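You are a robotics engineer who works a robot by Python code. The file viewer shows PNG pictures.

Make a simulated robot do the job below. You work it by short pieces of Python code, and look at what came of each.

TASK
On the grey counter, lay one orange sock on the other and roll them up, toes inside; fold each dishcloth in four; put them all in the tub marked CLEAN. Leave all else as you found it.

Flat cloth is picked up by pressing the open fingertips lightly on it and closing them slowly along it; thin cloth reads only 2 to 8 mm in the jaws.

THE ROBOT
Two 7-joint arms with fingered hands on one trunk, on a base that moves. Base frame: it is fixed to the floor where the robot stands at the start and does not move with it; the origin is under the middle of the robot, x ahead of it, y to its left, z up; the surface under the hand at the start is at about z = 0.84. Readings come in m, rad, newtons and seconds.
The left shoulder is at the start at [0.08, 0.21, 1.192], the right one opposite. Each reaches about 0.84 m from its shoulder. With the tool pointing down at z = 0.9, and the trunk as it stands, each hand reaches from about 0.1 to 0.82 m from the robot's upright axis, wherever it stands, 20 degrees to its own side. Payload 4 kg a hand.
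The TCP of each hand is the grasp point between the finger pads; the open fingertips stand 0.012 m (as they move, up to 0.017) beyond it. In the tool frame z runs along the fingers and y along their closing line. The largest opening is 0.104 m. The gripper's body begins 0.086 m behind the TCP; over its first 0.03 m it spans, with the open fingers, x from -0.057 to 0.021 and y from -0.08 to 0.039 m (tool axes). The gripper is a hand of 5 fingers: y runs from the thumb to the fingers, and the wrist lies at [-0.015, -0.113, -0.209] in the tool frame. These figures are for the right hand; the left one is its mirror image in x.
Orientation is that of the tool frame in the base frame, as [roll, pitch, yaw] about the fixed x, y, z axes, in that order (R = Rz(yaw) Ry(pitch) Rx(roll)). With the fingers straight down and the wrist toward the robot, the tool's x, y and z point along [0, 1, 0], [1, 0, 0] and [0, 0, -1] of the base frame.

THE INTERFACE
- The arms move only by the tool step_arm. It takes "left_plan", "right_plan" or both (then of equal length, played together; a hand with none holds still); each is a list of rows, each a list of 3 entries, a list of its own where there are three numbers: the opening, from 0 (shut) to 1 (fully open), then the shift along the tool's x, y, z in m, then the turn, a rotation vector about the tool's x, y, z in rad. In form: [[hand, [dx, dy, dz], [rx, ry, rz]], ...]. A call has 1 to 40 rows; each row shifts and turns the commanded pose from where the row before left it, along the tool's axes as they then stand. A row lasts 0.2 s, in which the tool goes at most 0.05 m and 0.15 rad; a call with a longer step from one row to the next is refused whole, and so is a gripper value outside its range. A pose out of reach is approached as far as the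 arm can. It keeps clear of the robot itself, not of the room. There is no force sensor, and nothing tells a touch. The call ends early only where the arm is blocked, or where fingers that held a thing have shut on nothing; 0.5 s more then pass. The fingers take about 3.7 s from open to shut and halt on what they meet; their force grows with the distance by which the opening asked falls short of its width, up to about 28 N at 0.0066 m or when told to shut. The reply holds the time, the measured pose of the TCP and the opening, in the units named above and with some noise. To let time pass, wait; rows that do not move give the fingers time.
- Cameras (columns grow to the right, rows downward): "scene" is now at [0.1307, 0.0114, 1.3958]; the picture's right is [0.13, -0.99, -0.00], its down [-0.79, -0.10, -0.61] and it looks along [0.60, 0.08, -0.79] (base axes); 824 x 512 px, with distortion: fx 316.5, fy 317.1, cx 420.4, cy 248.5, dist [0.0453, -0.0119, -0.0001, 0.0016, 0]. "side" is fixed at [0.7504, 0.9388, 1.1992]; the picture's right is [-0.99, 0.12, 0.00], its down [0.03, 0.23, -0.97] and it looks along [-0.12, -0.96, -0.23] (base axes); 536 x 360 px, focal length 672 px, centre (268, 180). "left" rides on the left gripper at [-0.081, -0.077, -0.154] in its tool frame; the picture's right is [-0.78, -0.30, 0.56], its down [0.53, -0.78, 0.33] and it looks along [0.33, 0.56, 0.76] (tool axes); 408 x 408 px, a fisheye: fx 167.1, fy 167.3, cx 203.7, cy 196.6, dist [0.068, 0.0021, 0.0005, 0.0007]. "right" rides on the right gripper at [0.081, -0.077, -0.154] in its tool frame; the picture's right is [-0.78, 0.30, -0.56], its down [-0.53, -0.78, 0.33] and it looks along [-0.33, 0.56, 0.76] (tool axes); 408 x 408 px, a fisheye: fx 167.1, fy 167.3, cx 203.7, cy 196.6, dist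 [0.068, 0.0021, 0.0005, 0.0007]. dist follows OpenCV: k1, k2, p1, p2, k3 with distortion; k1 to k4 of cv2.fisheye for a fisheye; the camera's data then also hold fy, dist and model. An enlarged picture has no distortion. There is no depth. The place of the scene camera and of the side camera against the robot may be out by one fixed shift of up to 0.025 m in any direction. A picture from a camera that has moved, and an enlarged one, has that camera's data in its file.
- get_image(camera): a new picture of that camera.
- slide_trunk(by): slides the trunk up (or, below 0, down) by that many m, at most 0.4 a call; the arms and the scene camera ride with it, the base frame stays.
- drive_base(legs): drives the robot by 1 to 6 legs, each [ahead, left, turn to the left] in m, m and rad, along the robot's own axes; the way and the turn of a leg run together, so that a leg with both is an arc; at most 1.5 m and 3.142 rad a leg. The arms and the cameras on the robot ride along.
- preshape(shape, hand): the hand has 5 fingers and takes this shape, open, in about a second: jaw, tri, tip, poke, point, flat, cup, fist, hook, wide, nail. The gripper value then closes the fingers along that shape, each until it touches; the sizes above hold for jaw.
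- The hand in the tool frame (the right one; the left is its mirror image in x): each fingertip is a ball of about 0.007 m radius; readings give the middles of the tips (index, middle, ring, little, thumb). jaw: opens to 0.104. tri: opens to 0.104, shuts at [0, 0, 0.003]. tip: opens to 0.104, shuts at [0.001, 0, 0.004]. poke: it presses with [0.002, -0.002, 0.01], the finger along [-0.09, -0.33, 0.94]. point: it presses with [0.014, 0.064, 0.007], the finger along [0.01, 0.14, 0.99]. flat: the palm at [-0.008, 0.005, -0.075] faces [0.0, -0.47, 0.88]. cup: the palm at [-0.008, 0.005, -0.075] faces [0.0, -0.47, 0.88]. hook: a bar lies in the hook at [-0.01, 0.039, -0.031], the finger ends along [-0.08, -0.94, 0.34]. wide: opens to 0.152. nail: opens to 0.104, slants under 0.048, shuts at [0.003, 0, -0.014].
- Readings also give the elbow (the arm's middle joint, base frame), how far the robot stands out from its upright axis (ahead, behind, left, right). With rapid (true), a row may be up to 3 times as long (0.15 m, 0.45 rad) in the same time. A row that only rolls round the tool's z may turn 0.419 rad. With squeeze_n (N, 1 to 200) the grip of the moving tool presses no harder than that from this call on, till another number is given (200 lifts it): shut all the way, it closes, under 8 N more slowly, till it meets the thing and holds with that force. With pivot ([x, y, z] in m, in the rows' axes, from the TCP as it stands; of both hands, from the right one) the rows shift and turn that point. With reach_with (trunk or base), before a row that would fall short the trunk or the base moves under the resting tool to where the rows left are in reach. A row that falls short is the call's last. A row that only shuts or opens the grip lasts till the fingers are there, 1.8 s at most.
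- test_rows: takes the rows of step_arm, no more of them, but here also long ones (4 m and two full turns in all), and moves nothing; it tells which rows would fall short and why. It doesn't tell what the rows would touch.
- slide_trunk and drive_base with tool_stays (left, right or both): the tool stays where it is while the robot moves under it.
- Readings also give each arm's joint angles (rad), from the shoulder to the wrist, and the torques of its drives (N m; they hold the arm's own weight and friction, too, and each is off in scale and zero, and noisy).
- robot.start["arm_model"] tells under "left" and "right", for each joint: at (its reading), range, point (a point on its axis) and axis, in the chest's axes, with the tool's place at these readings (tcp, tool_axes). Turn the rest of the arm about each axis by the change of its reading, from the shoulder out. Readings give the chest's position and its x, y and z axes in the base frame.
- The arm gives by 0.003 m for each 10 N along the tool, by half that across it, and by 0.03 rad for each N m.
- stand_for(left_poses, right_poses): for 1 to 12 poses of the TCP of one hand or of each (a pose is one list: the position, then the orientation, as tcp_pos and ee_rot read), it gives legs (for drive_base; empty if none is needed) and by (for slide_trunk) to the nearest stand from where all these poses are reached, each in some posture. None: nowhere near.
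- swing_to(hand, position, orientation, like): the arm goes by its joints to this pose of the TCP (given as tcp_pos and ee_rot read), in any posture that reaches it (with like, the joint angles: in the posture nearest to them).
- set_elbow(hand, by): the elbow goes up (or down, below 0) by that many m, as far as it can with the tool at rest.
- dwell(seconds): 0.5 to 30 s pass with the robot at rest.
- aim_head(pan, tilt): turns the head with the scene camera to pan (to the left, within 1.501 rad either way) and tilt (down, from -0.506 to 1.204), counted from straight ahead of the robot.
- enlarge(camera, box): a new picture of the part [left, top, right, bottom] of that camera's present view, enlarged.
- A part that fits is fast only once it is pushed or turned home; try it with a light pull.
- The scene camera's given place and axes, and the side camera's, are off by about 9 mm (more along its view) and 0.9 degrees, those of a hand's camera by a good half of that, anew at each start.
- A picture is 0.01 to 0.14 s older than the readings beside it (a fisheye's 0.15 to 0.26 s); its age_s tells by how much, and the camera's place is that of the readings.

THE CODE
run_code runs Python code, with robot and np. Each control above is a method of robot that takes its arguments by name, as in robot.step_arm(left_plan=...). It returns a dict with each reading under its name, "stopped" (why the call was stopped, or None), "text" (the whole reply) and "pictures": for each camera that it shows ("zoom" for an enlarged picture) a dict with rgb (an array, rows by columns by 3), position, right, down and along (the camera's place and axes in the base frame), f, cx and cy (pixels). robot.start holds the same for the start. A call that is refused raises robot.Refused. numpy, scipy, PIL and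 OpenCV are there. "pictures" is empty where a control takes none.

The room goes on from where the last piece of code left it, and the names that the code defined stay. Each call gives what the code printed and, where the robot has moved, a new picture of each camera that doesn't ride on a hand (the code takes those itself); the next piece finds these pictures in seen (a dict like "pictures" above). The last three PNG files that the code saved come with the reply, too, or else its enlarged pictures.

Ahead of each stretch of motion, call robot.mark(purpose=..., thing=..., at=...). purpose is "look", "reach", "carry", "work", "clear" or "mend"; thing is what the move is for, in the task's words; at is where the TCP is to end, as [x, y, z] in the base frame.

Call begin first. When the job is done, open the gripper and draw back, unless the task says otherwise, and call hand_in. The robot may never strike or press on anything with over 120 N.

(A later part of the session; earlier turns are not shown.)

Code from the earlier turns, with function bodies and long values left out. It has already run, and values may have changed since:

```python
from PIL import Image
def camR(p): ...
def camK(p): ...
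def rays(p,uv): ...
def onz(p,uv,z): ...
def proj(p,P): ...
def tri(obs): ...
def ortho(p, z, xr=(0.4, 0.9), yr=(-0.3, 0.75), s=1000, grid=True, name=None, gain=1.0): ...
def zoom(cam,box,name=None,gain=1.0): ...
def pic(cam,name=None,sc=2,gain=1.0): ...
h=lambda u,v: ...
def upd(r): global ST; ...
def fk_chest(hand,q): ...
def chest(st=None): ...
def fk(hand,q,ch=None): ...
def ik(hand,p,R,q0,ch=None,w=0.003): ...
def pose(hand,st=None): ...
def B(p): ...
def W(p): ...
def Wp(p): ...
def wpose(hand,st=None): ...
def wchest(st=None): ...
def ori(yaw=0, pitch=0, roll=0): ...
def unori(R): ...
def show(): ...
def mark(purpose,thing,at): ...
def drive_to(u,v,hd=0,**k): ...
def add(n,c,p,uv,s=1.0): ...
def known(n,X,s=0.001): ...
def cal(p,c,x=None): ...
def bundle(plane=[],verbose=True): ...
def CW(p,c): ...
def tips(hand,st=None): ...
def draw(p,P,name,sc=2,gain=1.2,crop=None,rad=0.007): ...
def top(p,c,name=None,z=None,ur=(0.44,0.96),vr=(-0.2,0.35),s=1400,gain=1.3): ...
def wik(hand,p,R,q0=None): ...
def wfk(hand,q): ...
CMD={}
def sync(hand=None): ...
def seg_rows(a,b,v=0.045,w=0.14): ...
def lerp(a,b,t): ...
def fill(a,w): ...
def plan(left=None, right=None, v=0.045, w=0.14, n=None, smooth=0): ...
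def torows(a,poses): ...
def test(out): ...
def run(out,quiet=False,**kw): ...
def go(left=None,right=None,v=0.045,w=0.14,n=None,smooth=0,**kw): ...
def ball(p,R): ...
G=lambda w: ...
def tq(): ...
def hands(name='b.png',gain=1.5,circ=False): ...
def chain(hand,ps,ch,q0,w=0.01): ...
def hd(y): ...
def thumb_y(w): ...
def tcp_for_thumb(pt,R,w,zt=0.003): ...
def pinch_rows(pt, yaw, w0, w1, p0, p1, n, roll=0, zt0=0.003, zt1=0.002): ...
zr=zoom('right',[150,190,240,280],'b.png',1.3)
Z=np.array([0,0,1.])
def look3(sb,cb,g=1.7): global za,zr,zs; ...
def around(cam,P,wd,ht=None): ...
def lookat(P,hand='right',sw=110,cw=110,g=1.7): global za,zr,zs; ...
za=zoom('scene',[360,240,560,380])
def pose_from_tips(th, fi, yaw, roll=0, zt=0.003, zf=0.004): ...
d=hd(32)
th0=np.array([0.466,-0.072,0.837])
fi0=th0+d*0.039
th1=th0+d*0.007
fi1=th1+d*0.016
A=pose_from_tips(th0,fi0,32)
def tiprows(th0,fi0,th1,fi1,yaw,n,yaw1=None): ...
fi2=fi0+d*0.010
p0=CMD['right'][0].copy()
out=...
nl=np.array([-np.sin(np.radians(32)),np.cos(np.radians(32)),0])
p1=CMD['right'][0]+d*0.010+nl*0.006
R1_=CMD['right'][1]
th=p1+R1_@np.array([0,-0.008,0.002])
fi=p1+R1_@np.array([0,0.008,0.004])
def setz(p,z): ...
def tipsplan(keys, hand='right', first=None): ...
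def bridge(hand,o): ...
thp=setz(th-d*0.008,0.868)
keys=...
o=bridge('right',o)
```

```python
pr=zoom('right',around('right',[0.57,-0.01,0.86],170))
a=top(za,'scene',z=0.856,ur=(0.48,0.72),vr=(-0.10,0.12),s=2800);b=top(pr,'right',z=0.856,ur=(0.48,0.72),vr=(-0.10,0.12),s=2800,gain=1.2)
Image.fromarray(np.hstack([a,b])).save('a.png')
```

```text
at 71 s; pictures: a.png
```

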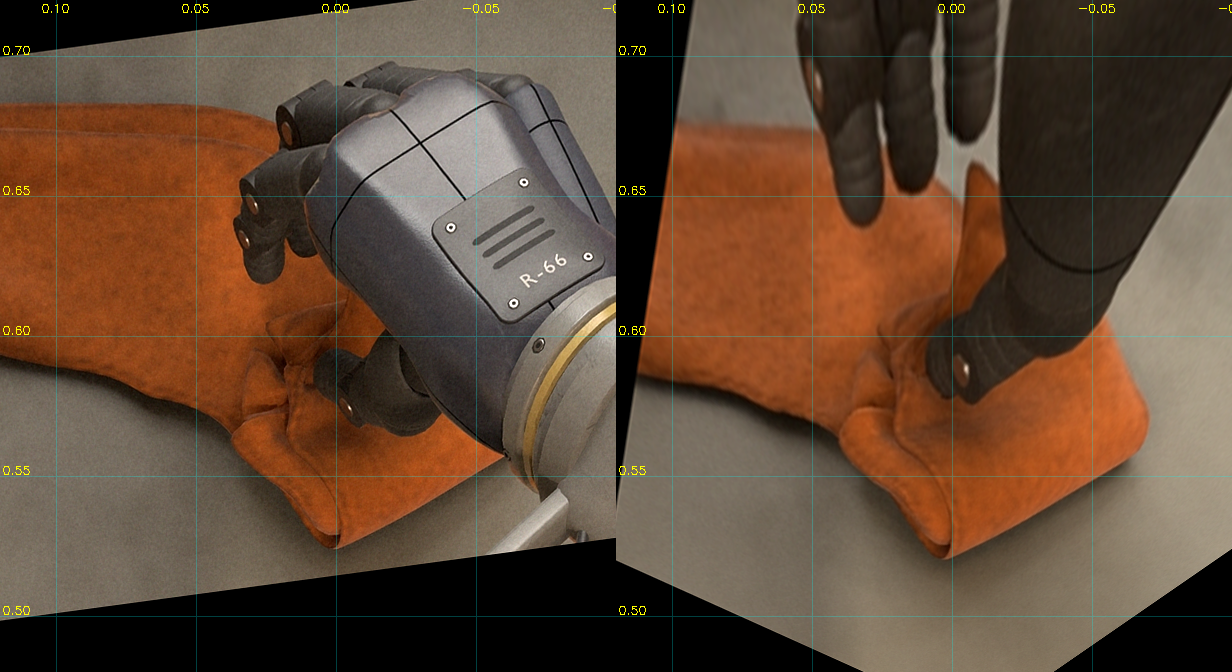

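```python
d=hd(29); rear=np.array([0.538,-0.026,0])
S=lambda s,z: setz(rear+d*s,z)
mark('work','orange socks',S(0.022,0.854))
th=keys[-1][0];fi=keys[-1][1]
keys=[(th,fi,32,0),(setz(th-d*0.004,0.880),setz(fi-d*0.004,0.888),31,2),(S(-0.012,0.879),S(0.034,0.882),29,3),(S(-0.013,0.8485),S(0.034,0.859),29,3),(S(0.008,0.8485),S(0.033,0.858),29,5)]
o=bridge('right',tipsplan(keys)); o+=[(o[-1][0],o[-1][1],0)]
print([(round(unori(x[1])[1]),round(x[2]*104)) for x in o])
print(test({'right':o}))
r=run({'right':o}); print(tips('right'))
lookat(S(0.02,0.86),sw=130,cw=130)
```

```text
[(-18, 27), (-13, 26), (-10, 27), (-7, 29), (-5, 31), (-8, 31), (-11, 32), (-14, 33), (-15, 29), (-16, 24), (-18, 20), (-20, 16), (-23, 12), (-23, 0)]
every row is in reach
right fingertips at the last pose, as now bent (base frame): [[0.565, -0.084, 0.861], [0.571, -0.099, 0.86], [0.577, -0.115, 0.864], [0.578, -0.131, 0.876], [0.53, -0.104, 0.845]]
right at [ 0.5552 -0.0164  0.8568] [ 29.2 -22.8  -0.1] err mm [0.  0.1 0.1] rot 0.005 w 0.0125 q [ 1.56  0.74 -2.35  1.87 -0.2  -0.39  0.83]
[[ 0.5647 -0.0035  0.8579]
 [ 0.5715 -0.0204  0.8588]
 [ 0.5765 -0.0364  0.859 ]
 [ 0.581  -0.0506  0.8724]
 [ 0.5487 -0.017   0.8532]]
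at 75 s; pictures: scene, side, a.png, b.png, c.png
```

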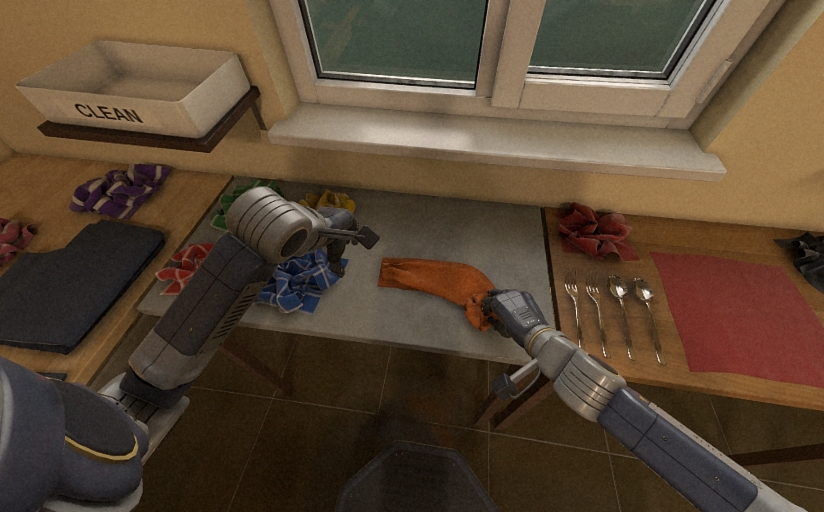

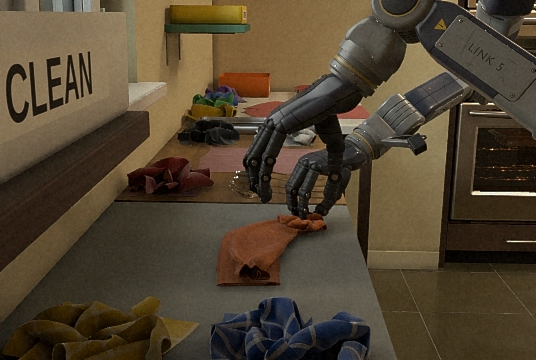

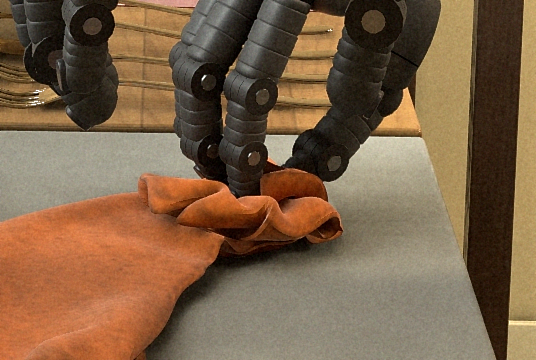

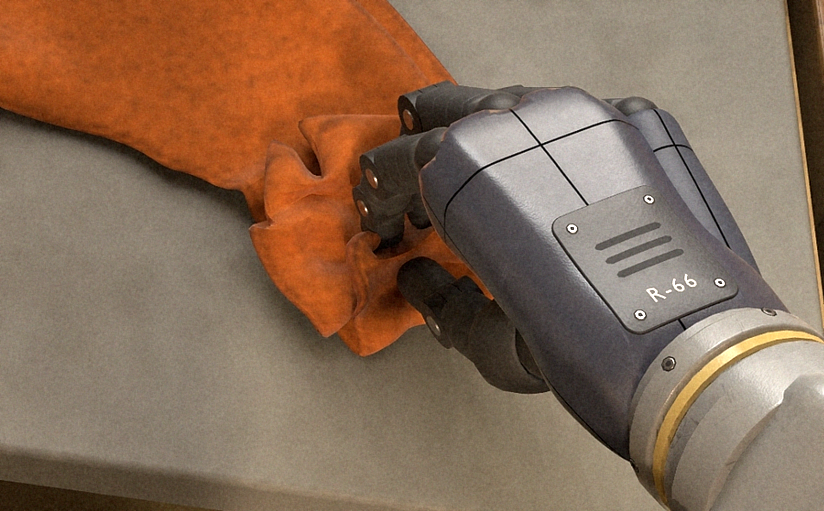

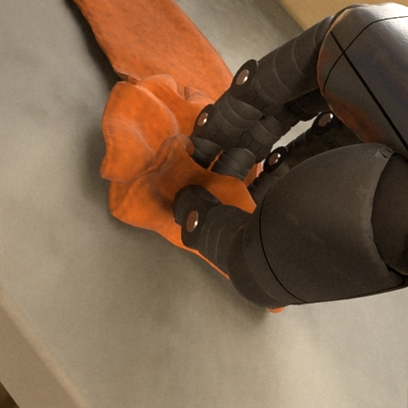

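```python
p0=CMD['right'][0].copy()
mark('work','orange socks',[0.625,0.03,0.875])
out=plan(right=[(p0+d*0.008+Z*0.018,ori(30,-8),None),(p0+d*0.035+Z*0.036,ori(36,22),None)],n=[2,4],smooth=1)
r=run(out)
lookat(S(0.05,0.87),sw=130,cw=130)
```

```text
right at [0.5867 0.0016 0.8922] [36.4 22.1  0.1] err mm [ 1.   1.1 -0.5] rot 0.007 w 0.0109 q [ 0.55  1.3  -1.82  1.56  1.17 -1.09  0.49]
at 77 s; pictures: scene, side, a.png, b.png, c.png
```

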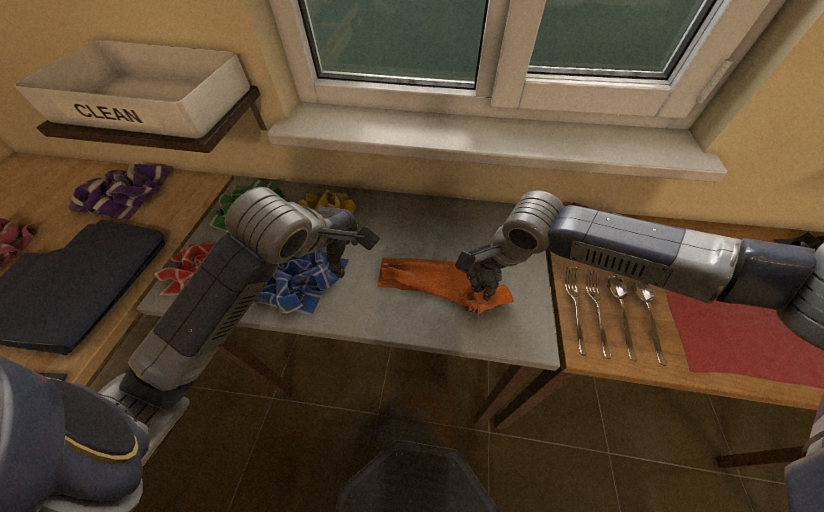

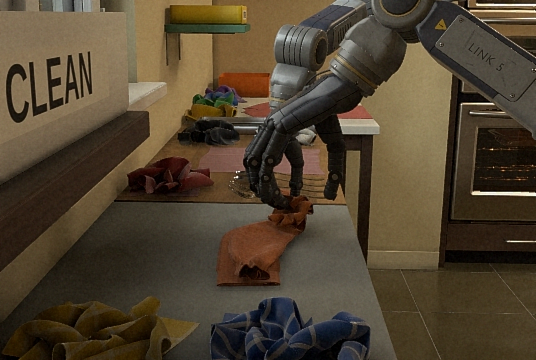

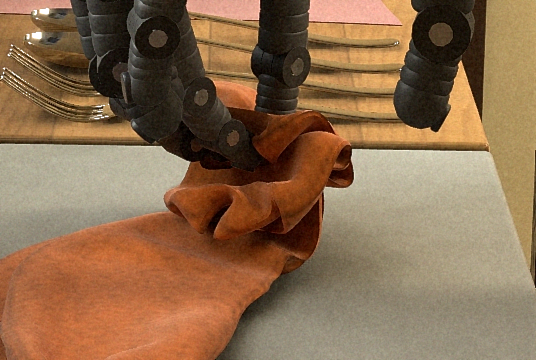

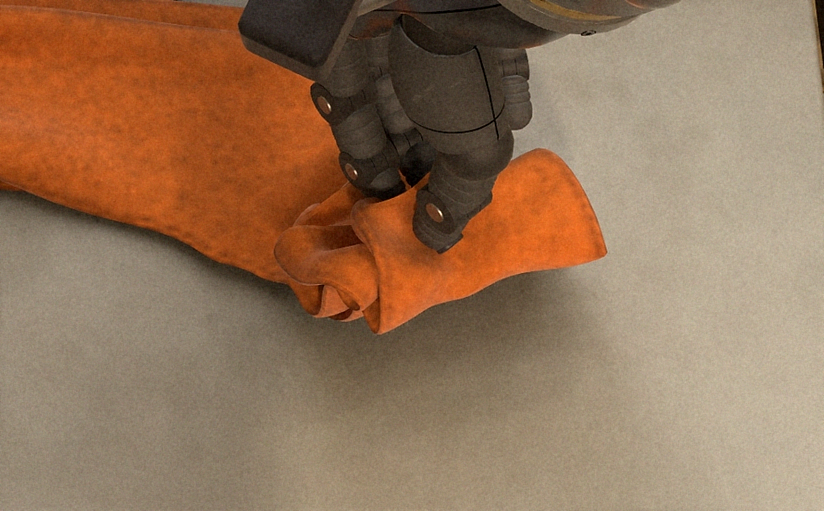

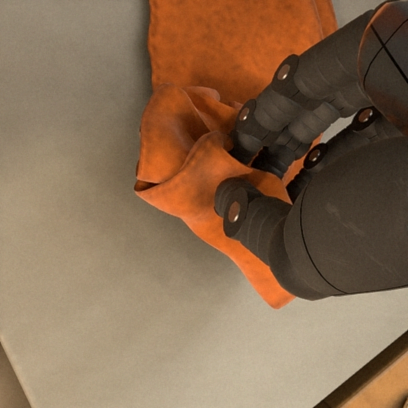

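```python
sets=[[([0.587,0.002,0.892],36,22),([0.635,0.045,0.872],52,58)],[([0.61,0.02,0.857],52,-23),([0.63,0.06,0.89],65,20),([0.645,0.10,0.875],80,55)],[([0.645,0.07,0.857],82,-23),([0.645,0.12,0.89],88,20),([0.645,0.16,0.875],90,55)],[([0.645,0.13,0.857],90,-23),([0.645,0.18,0.89],90,20),([0.645,0.22,0.875],90,55)]]
for bu,bv,cz in[(0.134,0.08,1.272),(0.19,0.14,1.272),(0.21,0.2,1.272),(0.2,0.26,1.272),(0.2,0.2,1.22)]:
    ch=(np.array([bu,bv,cz]),np.eye(3)); print('--',bu,bv,cz)
    for s_ in sets:
        res=chain('right',[(p,ori(y,pi)) for p,y,pi in s_],ch,[1.2,0.6,-1.6,1.8,0.6,-1,0])
        print(res[0][0].round(2),round(res[0][1],3),res[-1][0].round(2),round(res[-1][1],3))
```

```text
-- 0.134 0.08 1.272
[ 0.55  0.9  -1.4   1.54  0.82 -1.43  0.26] 0.0 [-0.45  1.23 -1.2   0.04  1.04 -1.59 -0.4 ] 0.002
[ 1.26  0.45 -1.67  1.56  1.19 -0.67 -0.89] 0.0 [-0.59  1.25 -1.44  0.04  1.21 -1.49 -0.72] 0.002
[ 0.51  0.66 -1.06  1.04  1.62 -1.08 -1.44] 0.0 [-0.7   1.27 -1.36  0.04  1.12 -1.45 -0.79] 0.021
[ 0.25  0.74 -0.96  0.87  1.68 -1.1  -1.51] 0.0 [-0.77  1.29 -1.35  0.04  1.12 -1.42 -0.73] 0.052
-- 0.19 0.14 1.272
[ 0.9   0.78 -1.53  1.8   0.75 -1.5   0.17] 0.0 [ 0.04  1.07 -1.37  0.85  1.03 -1.75 -0.1 ] 0.0
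[ 1.75  0.54 -2.02  1.7   1.37 -0.73 -1.09] 0.0 [-0.11  1.21 -1.65  0.88  1.23 -1.58 -0.34] 0.0
[ 0.9   0.53 -1.22  1.28  1.54 -1.21 -1.45] 0.0 [-0.33  1.14 -1.39  0.71  1.   -1.63 -0.51] 0.0
[ 0.64  0.59 -1.16  1.18  1.59 -1.18 -1.46] 0.0 [-0.63  1.21 -1.34  0.3   1.06 -1.55 -0.6 ] 0.0
-- 0.21 0.2 1.272
[ 1.19  0.78 -1.63  1.88  0.8  -1.49  0.02] 0.0 [ 0.29  1.04 -1.48  1.09  1.02 -1.77 -0.09] 0.0
[ 1.86  0.68 -2.03  1.69  1.63 -0.78 -1.29] 0.0 [ 0.13  1.21 -1.75  1.15  1.21 -1.57 -0.28] 0.0
[ 1.1   0.51 -1.25  1.31  1.54 -1.36 -1.53] 0.0 [-0.07  1.03 -1.41  1.05  0.89 -1.72 -0.46] 0.0
[ 0.87  0.55 -1.22  1.26  1.57 -1.32 -1.53] 0.0 [-0.3   1.1  -1.37  0.82  0.96 -1.67 -0.45] 0.0
-- 0.2 0.26 1.272
[ 1.31  0.85 -1.6   1.81  0.9  -1.45 -0.16] 0.0 [ 0.44  1.06 -1.53  1.11  1.02 -1.74 -0.2 ] 0.0
[ 1.86  0.62 -1.8   1.56  1.65 -1.02 -1.41] 0.0 [ 0.31  1.16 -1.7   1.23  1.09 -1.61 -0.39] 0.0
[ 1.1   0.59 -1.15  1.18  1.59 -1.48 -1.63] 0.0 [ 0.13  0.98 -1.42  1.18  0.81 -1.75 -0.54] 0.0
[ 0.92  0.6  -1.15  1.16  1.61 -1.45 -1.63] 0.0 [-0.09  1.04 -1.38  1.01  0.88 -1.72 -0.49] 0.0
-- 0.2 0.2 1.22
[ 1.08  0.9  -1.48  1.92  0.93 -1.59  0.08] 0.0 [ 0.29  1.13 -1.44  1.14  1.09 -1.87 -0.08] 0.0
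[ 1.86  0.6  -1.86  1.81  1.46 -0.97 -1.1 ] 0.0 [ 0.14  1.28 -1.65  1.2   1.23 -1.69 -0.3 ] 0.0
[ 1.07  0.59 -1.21  1.41  1.57 -1.39 -1.38] 0.0 [-0.05  1.16 -1.43  1.1   1.01 -1.79 -0.44] 0.0
[ 0.85  0.63 -1.18  1.36  1.6  -1.35 -1.38] 0.0 [-0.27  1.21 -1.4   0.88  1.05 -1.75 -0.44] 0.0
at 77 s; pictures: none, as the robot has not moved
```

```python
r=drive_to(0.19,0.15,tool_stays='right'); sync(); show()
out=plan(right=[([0.598,0.009,0.882],ori(40,48),None),([0.613,0.023,0.875],ori(46,58),None),([0.633,0.044,0.873],ori(52,60),None)],
         left=[([0.61,0.41,1.0],ori(0,0),None),([0.59,0.45,1.01],ori(0,0),None),([0.57,0.49,1.01],ori(0,0),None)],n=[4,3,3])
print(test(out))
r=run(out)
lookat([0.62,0.03,0.865],sw=130,cw=130)
```

```text
left [0.6378 0.3468 0.9791] [-0.1  0.2 -0.2] w 0.0595 q [ 1.09  0.59 -1.35  2.09  0.33 -1.56  0.53] elb [0.33 0.52 1.02]
right [0.5856 0.0008 0.8918] [36.4 22.   0.1] w 0.0096 q [ 0.86  1.32 -1.94  1.83  1.1  -1.05  0.47] elb [ 0.44 -0.29  1.21]
base [0.185 0.153] 0.002 chest z 1.2727 t 79.5 stopped None
every row is in reach
left fingertips at the last pose, as now bent (base frame): [[0.67, 0.391, 1.006], [0.672, 0.408, 1.006], [0.675, 0.425, 1.009], [0.679, 0.439, 1.022], [0.598, 0.408, 1.007]]
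right fingertips at the last pose, as now bent (base frame): [[0.63, -0.042, 0.862], [0.642, -0.054, 0.862], [0.654, -0.066, 0.867], [0.673, -0.069, 0.871], [0.629, -0.05, 0.879]]
left at [0.5695 0.4907 1.01  ] [-0.1  0.2 -0.2] err mm [-0.5  0.7  0. ] rot 0.006 w 0.0595 q [ 1.7   0.61 -1.26  2.19  0.75 -1.59  0.03]
right at [0.6331 0.0439 0.8728] [51.7 60.  -0.2] err mm [ 0.1 -0.1 -0.2] rot 0.003 w 0.0078 q [ 0.06  1.28 -1.86  0.88  1.5  -1.57 -0.03]
at 83 s; pictures: scene, side, a.png, b.png, c.png
```

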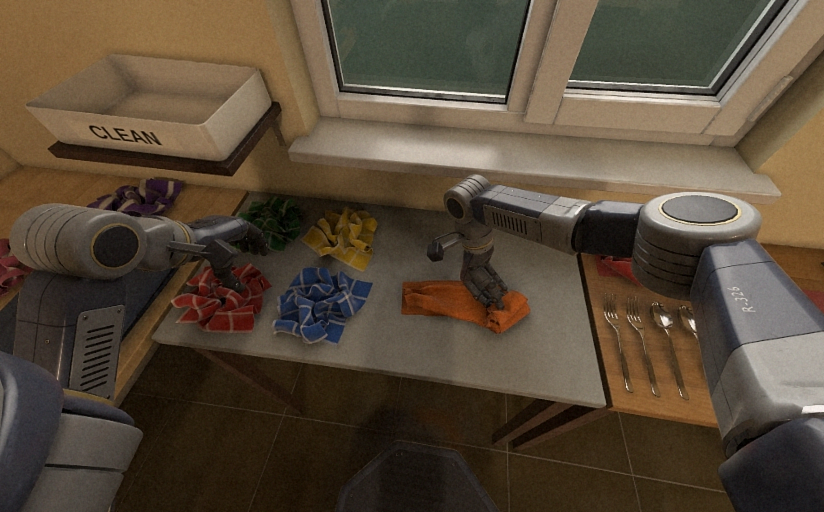

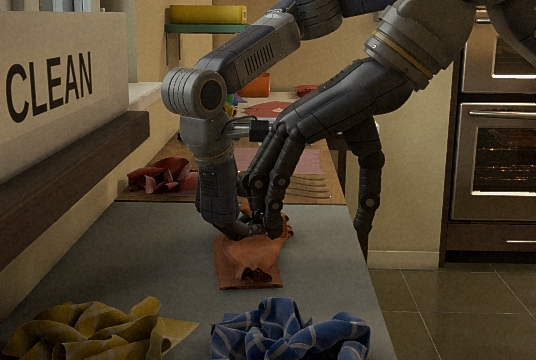

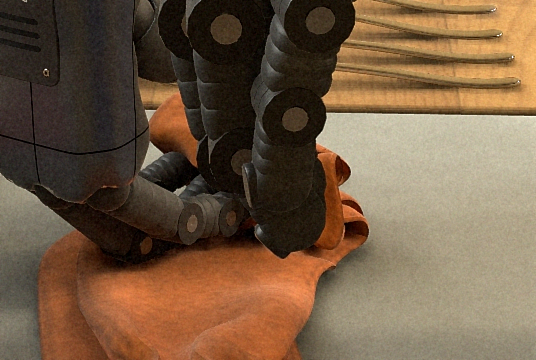

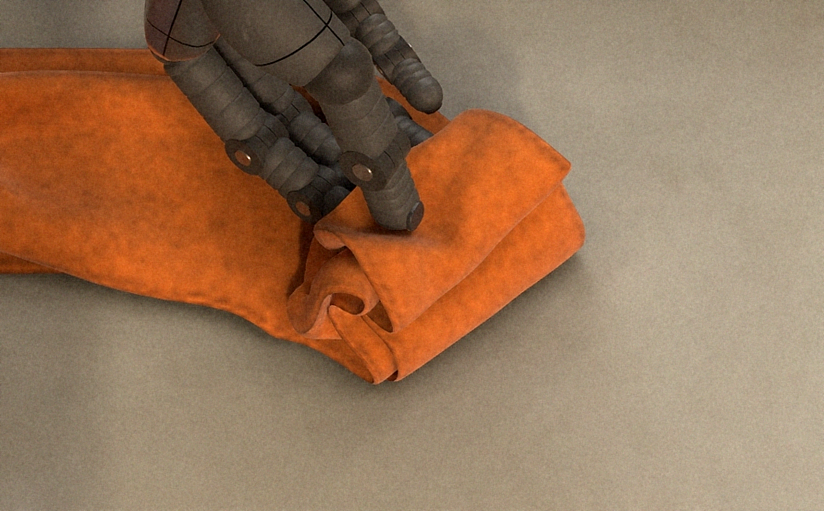

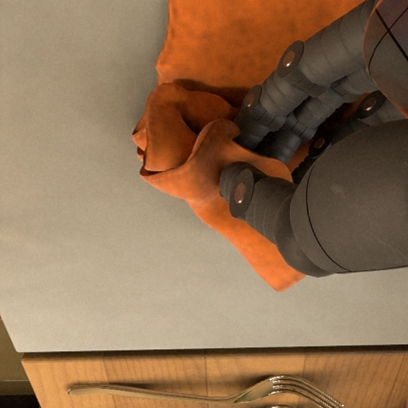

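```python
def cmd_tips(hand='right'):
    p,R,g=CMD[hand]; w=max(g*0.104,0.002)
    return p+R@np.array([0,-0.008-w/2,0.003]),p+R@np.array([0,0.007+w/2,0.004])
d=hd(56)
r=go(right=[([0.640,0.056,0.873],ori(57,60),None)],left=[([0.57,0.49,1.07],None,None)],n=[3])
th,fi=cmd_tips(); print(th,fi)
thp=setz(th-d*0.006,0.867)
keys=[(th,fi,57,0),(setz(th-d*0.002,0.878),setz(fi+d*0.014,0.862),57,3),(thp,setz(thp+d*0.042,0.864),57,3),(thp,setz(thp+d*0.042,0.884),57,2)]
o=bridge('right',tipsplan(keys))
print([(round(unori(x[1])[1]),round(x[2]*104)) for x in o])
r=run({'right':o}); print(tips('right'))
lookat([0.63,0.04,0.865],sw=130,cw=130)
```

```text
left at [0.5695 0.4896 1.0702] [-0.1  0.2 -0.2] err mm [-0.5 -0.4  0.2] rot 0.006 w 0.0595 q [ 1.52  0.82 -1.03  2.22  0.93 -1.74  0.2 ]
right at [0.6408 0.0562 0.8733] [56.8 60.3 -0.1] err mm [0.8 0.2 0.3] rot 0.006 w 0.0078 q [-0.01  1.29 -1.88  0.83  1.52 -1.56 -0.1 ]
[0.6361 0.05   0.8793] [0.6403 0.0564 0.8641]
[(53, 3), (47, 5), (42, 7), (38, 9), (35, 11), (32, 13), (24, 15), (17, 18), (12, 20), (7, 24), (3, 27), (-4, 27), (-11, 27), (-17, 28), (-23, 30)]
right at [0.6434 0.0618 0.8789] [ 57.  -23.2  -0.1] err mm [-0.6  0.1 -0. ] rot 0.003 w 0.0291 q [ 1.24  0.92 -1.99  1.65  1.72 -0.39 -0.99]
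[[0.6503 0.0836 0.8837]
 [0.6642 0.074  0.8839]
 [0.6783 0.0645 0.8882]
 [0.6885 0.0538 0.9   ]
 [0.6326 0.0451 0.8666]]
at 88 s; pictures: scene, side, a.png, b.png, c.png
```

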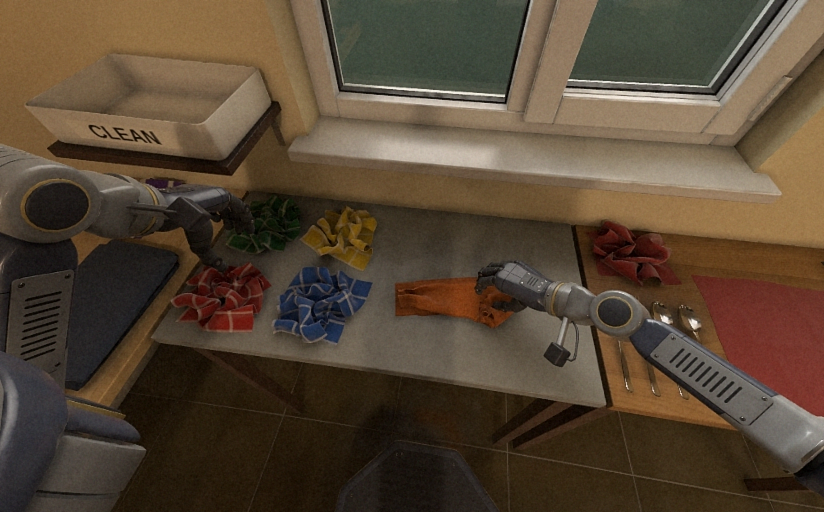

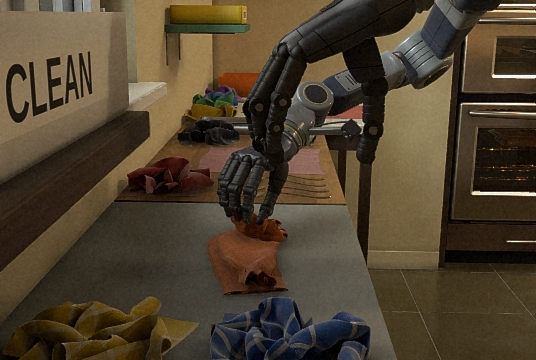

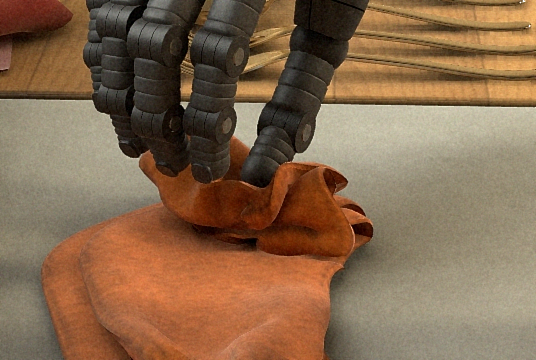

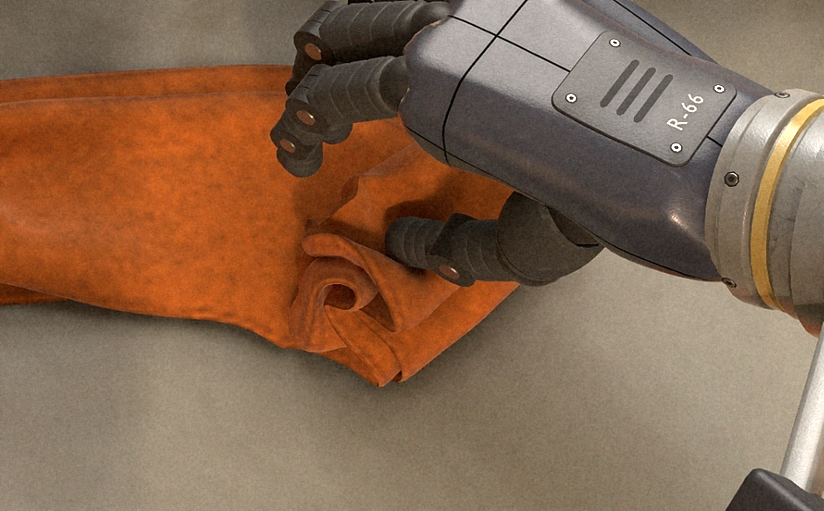

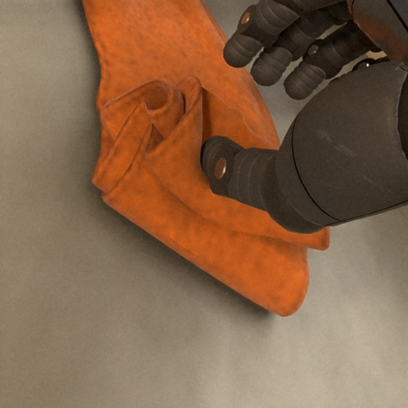

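```python
pr=zoom('right',around('right',[0.625,0.04,0.86],170)); za=zoom('scene',[380,240,560,360])
a=top(za,'scene',z=0.853,ur=(0.52,0.74),vr=(-0.06,0.28),s=2400);b=top(pr,'right',z=0.853,ur=(0.52,0.74),vr=(-0.06,0.14),s=2400,gain=1.2)
Image.fromarray(np.hstack([a,b])).save('a.png')
pl=pic('left','b.png',2,1.3)
```

```text
at 88 s; pictures: a.png, b.png
```

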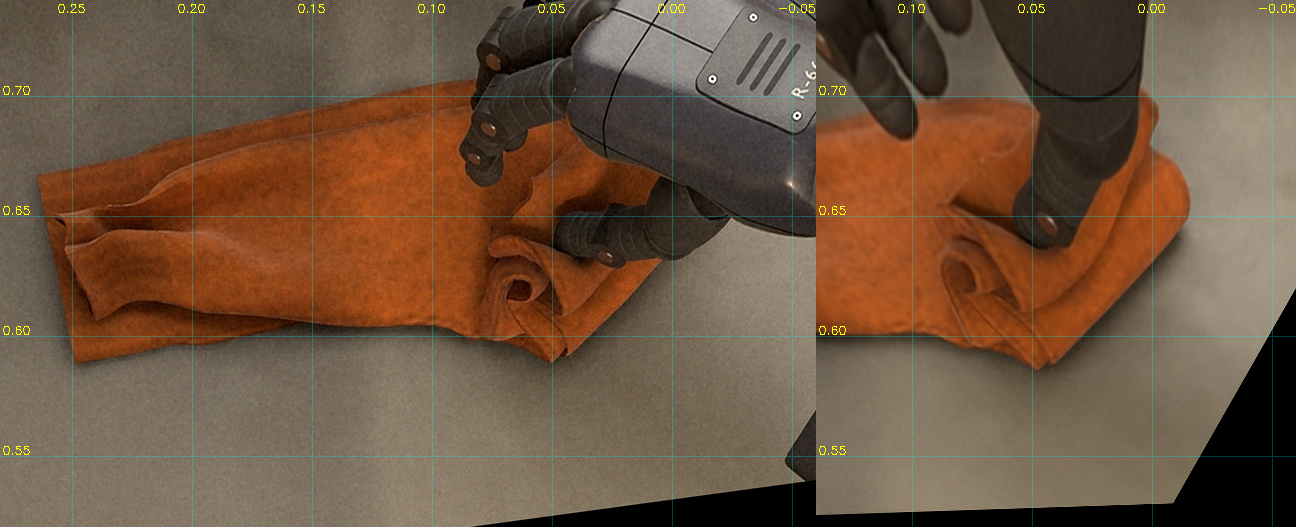

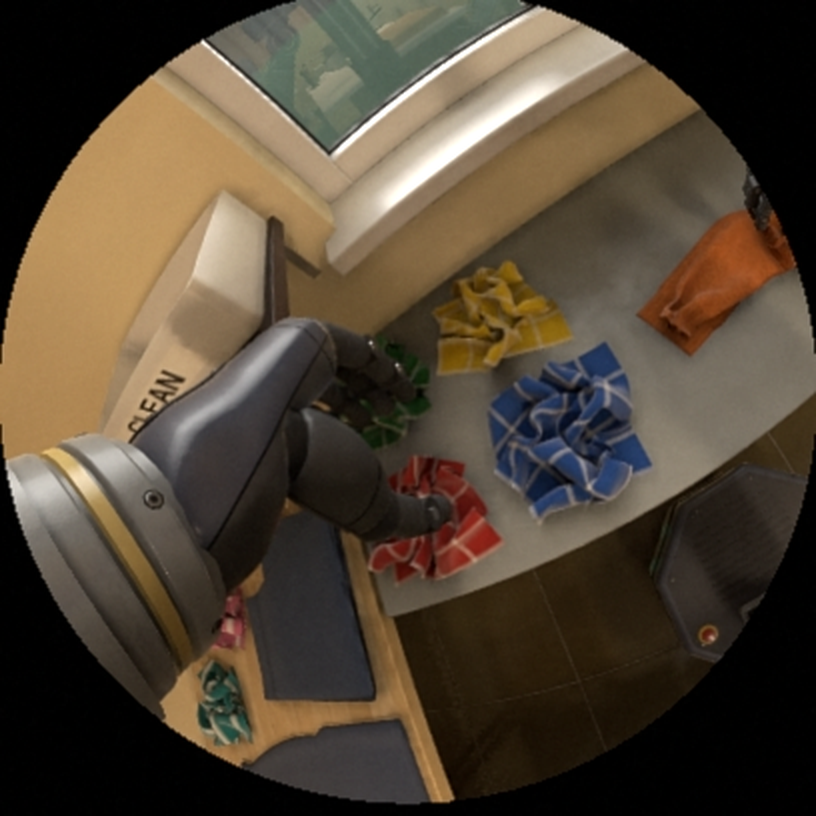

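```python
d=hd(50); rear=np.array([0.615,0.0205,0])
S=lambda s,z: setz(rear+d*s,z)
mark('work','orange socks',[0.645,0.10,0.875])
th=keys[-1][0];fi=keys[-1][1]
keys=[(th,fi,57,0),(setz(th-d*0.003,0.885),setz(fi-d*0.004,0.890),55,2),(S(-0.014,0.882),S(0.040,0.884),50,3),(S(-0.014,0.8465),S(0.040,0.865),50,3),(S(0.010,0.8465),S(0.038,0.862),50,5)]
o=bridge('right',tipsplan(keys))
print([(round(unori(x[1])[1]),round(x[2]*104)) for x in o])
print(test({'right':o}))
r=run({'right':o}); print(tips('right'))
lookat(S(0.02,0.86),sw=130,cw=130)
```

```text
[(-16, 28), (-8, 26), (-6, 30), (-5, 35), (-3, 39), (-9, 39), (-15, 40), (-20, 42), (-21, 37), (-23, 32), (-25, 27), (-27, 22), (-31, 17)]
every row is in reach
right fingertips at the last pose, as now bent (base frame): [[0.64, -0.035, 0.865], [0.651, -0.047, 0.865], [0.662, -0.061, 0.869], [0.668, -0.074, 0.881], [0.615, -0.065, 0.844]]
right at [0.6287 0.038  0.8579] [ 49.7 -30.6   0.1] err mm [-0.9  0.2  0.4] rot 0.006 w 0.0186 q [ 1.09  1.22 -2.45  1.62  1.17  0.4  -0.12]
[[0.6334 0.0521 0.863 ]
 [0.6457 0.0425 0.8624]
 [0.657  0.0293 0.8636]
 [0.6651 0.0147 0.8752]
 [0.6227 0.0333 0.8535]]
at 92 s; pictures: scene, side, a.png, b.png, c.png
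```

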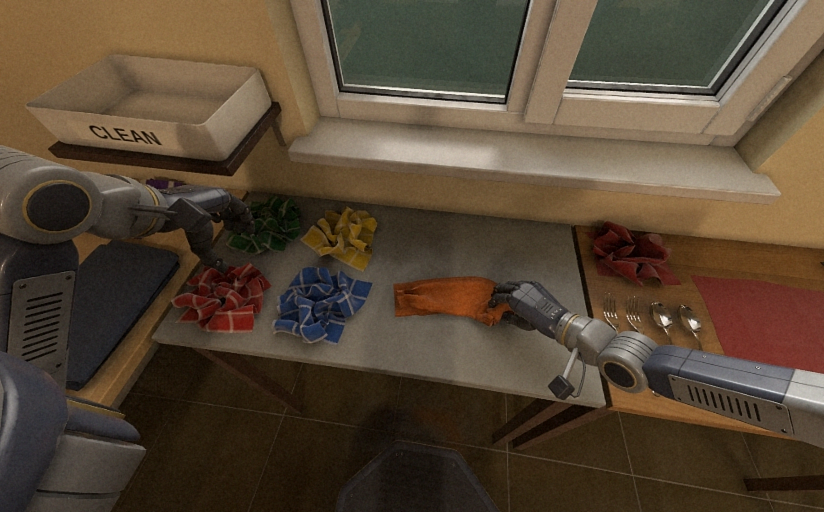

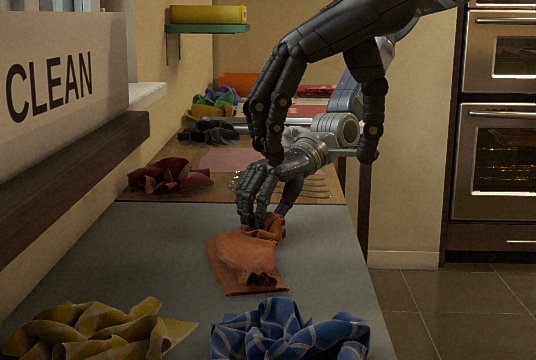

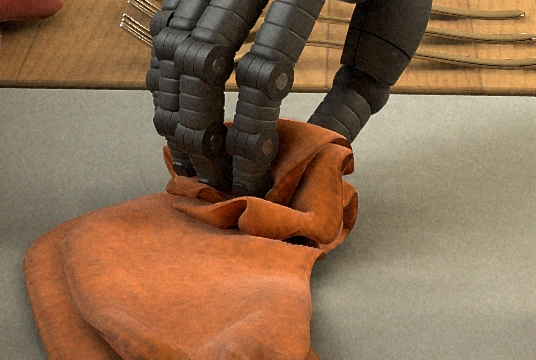

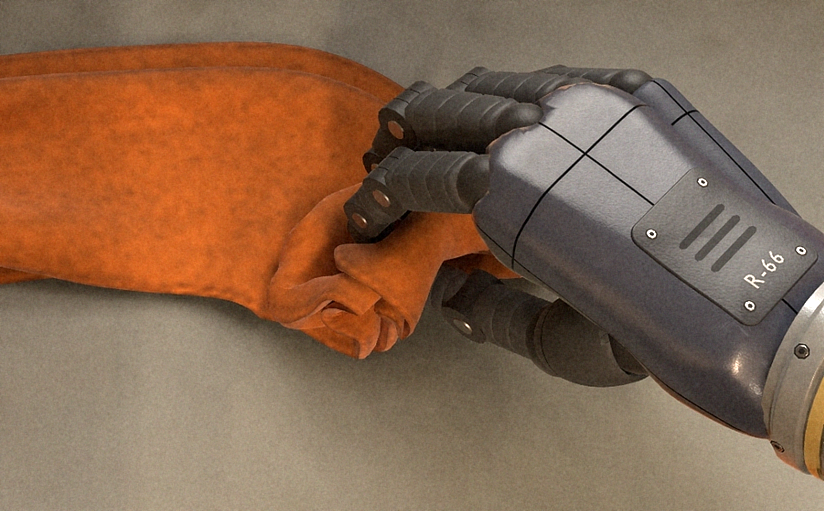

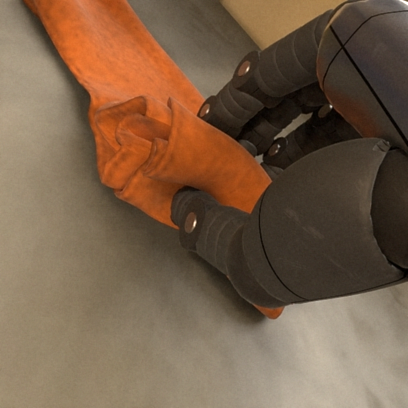

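```python
out=plan(right=[([0.633,0.046,0.874],ori(55,-8),None),([0.638,0.064,0.886],ori(68,25),None),([0.640,0.082,0.881],ori(78,50),None),([0.640,0.112,0.878],ori(86,58),None)],n=[3,5,4,3],smooth=1)
print(test(out))
r=run(out)
lookat([0.64,0.09,0.865],sw=130,cw=130)
```

```text
every row is in reach
right fingertips at the last pose, as now bent (base frame): [[0.644, 0.024, 0.864], [0.661, 0.021, 0.864], [0.677, 0.017, 0.869], [0.695, 0.026, 0.874], [0.647, 0.012, 0.886]]
right at [0.6393 0.1126 0.8773] [85.5 58.1 -0.4] err mm [-0.7  0.6 -0.7] rot 0.005 w 0.012 q [-0.18  1.39 -2.04  0.93  1.57 -1.43 -0.33]
at 96 s; pictures: scene, side, a.png, b.png, c.png
```

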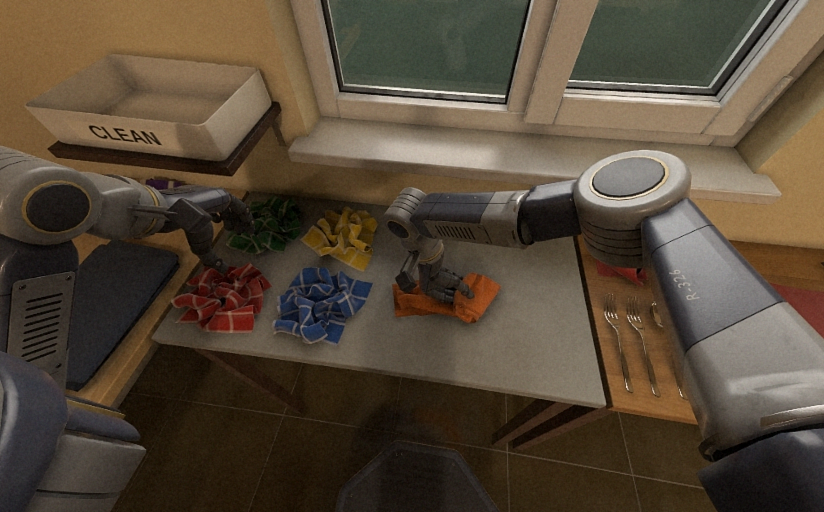

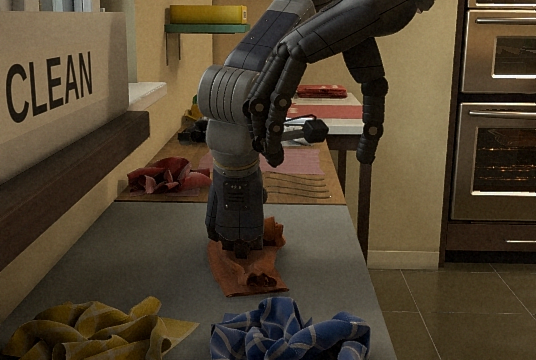

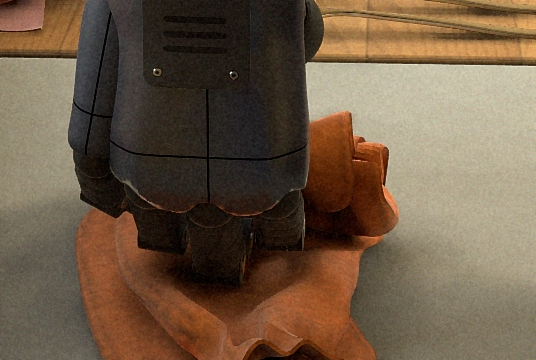

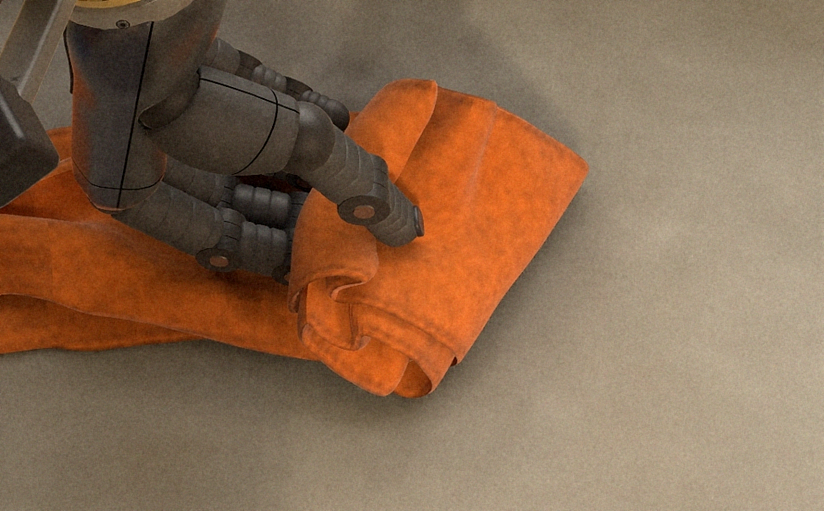

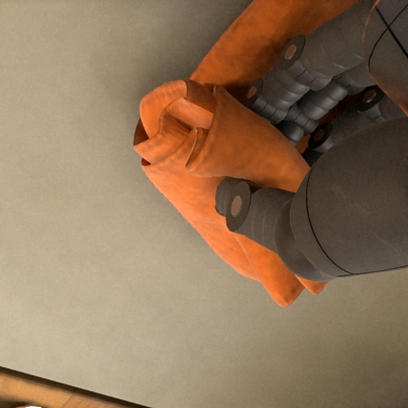

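```python
d=hd(86)
th,fi=cmd_tips(); print(th,fi,tips('right'))
th=tips('right')[4].copy(); 
thp=setz(th+d*0.008,0.871)
keys=[(cmd_tips()[0],fi,86,0),(setz(th+d*0.003,0.884),setz(fi+d*0.018,0.864),86,3),(thp,setz(thp+d*0.050,0.866),86,3),(thp,setz(thp+d*0.050,0.890),86,2)]
o=bridge('right',tipsplan(keys))
print([(round(unori(x[1])[1]),round(x[2]*104)) for x in o])
r=run({'right':o}); print(tips('right'))
lookat([0.64,0.11,0.865],sw=130,cw=130)
a=top(za,'scene',z=0.853,ur=(0.55,0.74),vr=(0.02,0.28),s=2800);b=top(zr,'right',z=0.853,ur=(0.55,0.74),vr=(0.02,0.2),s=2800,gain=1.2)
Image.fromarray(np.hstack([a,b])).save('a.png')
```

```text
[0.6392 0.1008 0.8903] [0.6403 0.1168 0.8628] [[0.6339 0.1165 0.864 ]
 [0.6504 0.1159 0.864 ]
 [0.6671 0.1147 0.8698]
 [0.6834 0.1241 0.876 ]
 [0.6378 0.1027 0.8871]]
[(51, 17), (45, 18), (38, 19), (33, 20), (25, 22), (19, 25), (13, 28), (9, 31), (5, 35), (-2, 35), (-9, 35), (-16, 36), (-22, 38)]
right at [0.6402 0.1354 0.8841] [ 86.  -21.9  -0.2] err mm [0.1 0.7 0.2] rot 0.003 w 0.0371 q [ 0.82  0.9  -1.68  1.37  1.96 -0.84 -1.37]
[[0.6355 0.1616 0.8898]
 [0.6528 0.1606 0.8907]
 [0.6699 0.1585 0.8942]
 [0.6835 0.1549 0.9064]
 [0.6387 0.1113 0.8706]]
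at 99 s; pictures: scene, side, b.png, c.png, a.png
```

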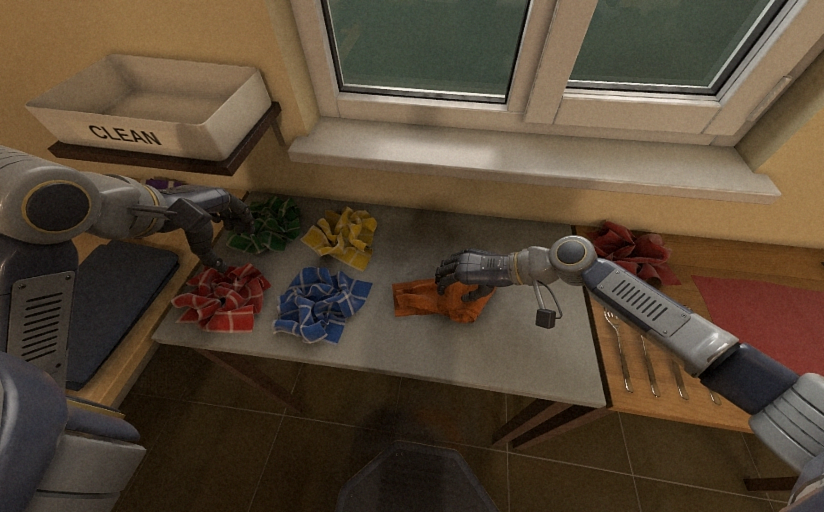

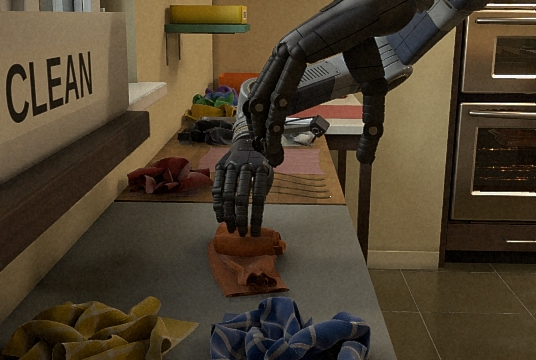

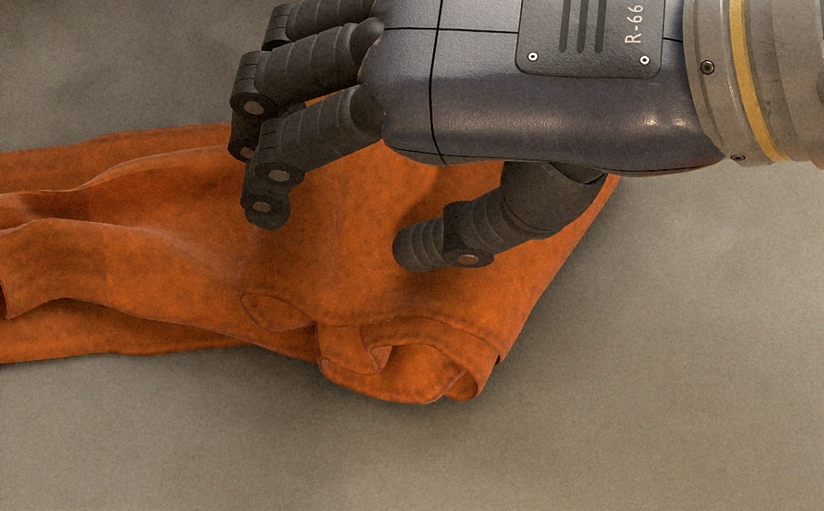

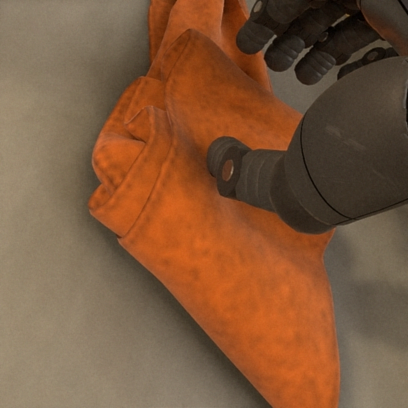

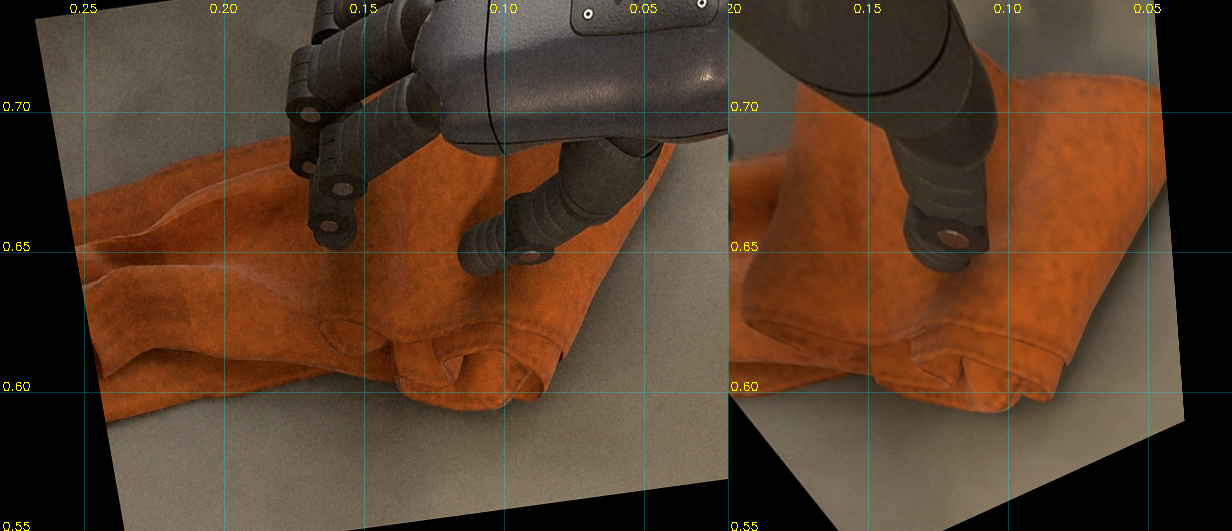

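```python
d=hd(84); rear=np.array([0.637,0.067,0])
S=lambda s,z: setz(rear+d*s,z)
mark('work','orange socks',[0.632,0.18,0.878])
th=keys[-1][0];fi=keys[-1][1]
keys=[(th,fi,86,0),(setz(th-d*0.006,0.890),setz(fi-d*0.004,0.895),86,2),(S(-0.014,0.885),S(0.064,0.889),84,3),(S(-0.014,0.8465),S(0.064,0.868),84,3),(S(0.026,0.8465),S(0.060,0.866),84,8)]
o=bridge('right',tipsplan(keys))
print([(round(unori(x[1])[1]),round(x[2]*104)) for x in o])
print(test({'right':o}))
r=run({'right':o}); print(tips('right'))
lookat(S(0.04,0.86),sw=130,cw=130)
```

```text
[(-14, 37), (-7, 37), (-6, 42), (-5, 47), (-5, 53), (-4, 58), (-4, 63), (-8, 63), (-12, 64), (-16, 66), (-17, 60), (-18, 55), (-20, 50), (-21, 44), (-23, 39), (-25, 34), (-28, 29), (-31, 24)]
every row is in reach
right fingertips at the last pose, as now bent (base frame): [[0.65, 0.04, 0.869], [0.667, 0.036, 0.869], [0.683, 0.03, 0.873], [0.696, 0.022, 0.885], [0.645, -0.006, 0.843]]
right at [0.6408 0.1093 0.8593] [ 84.  -31.5  -0.1] err mm [-0.5  1.  -0.2] rot 0.004 w 0.0213 q [ 0.94  0.74 -1.62  1.22  2.09 -0.98 -1.68]
[[0.6373 0.1253 0.865 ]
 [0.6532 0.123  0.865 ]
 [0.6698 0.1188 0.8664]
 [0.6846 0.1126 0.8776]
 [0.6396 0.1002 0.8528]]
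at 104 s; pictures: scene, side, a.png, b.png, c.png
```

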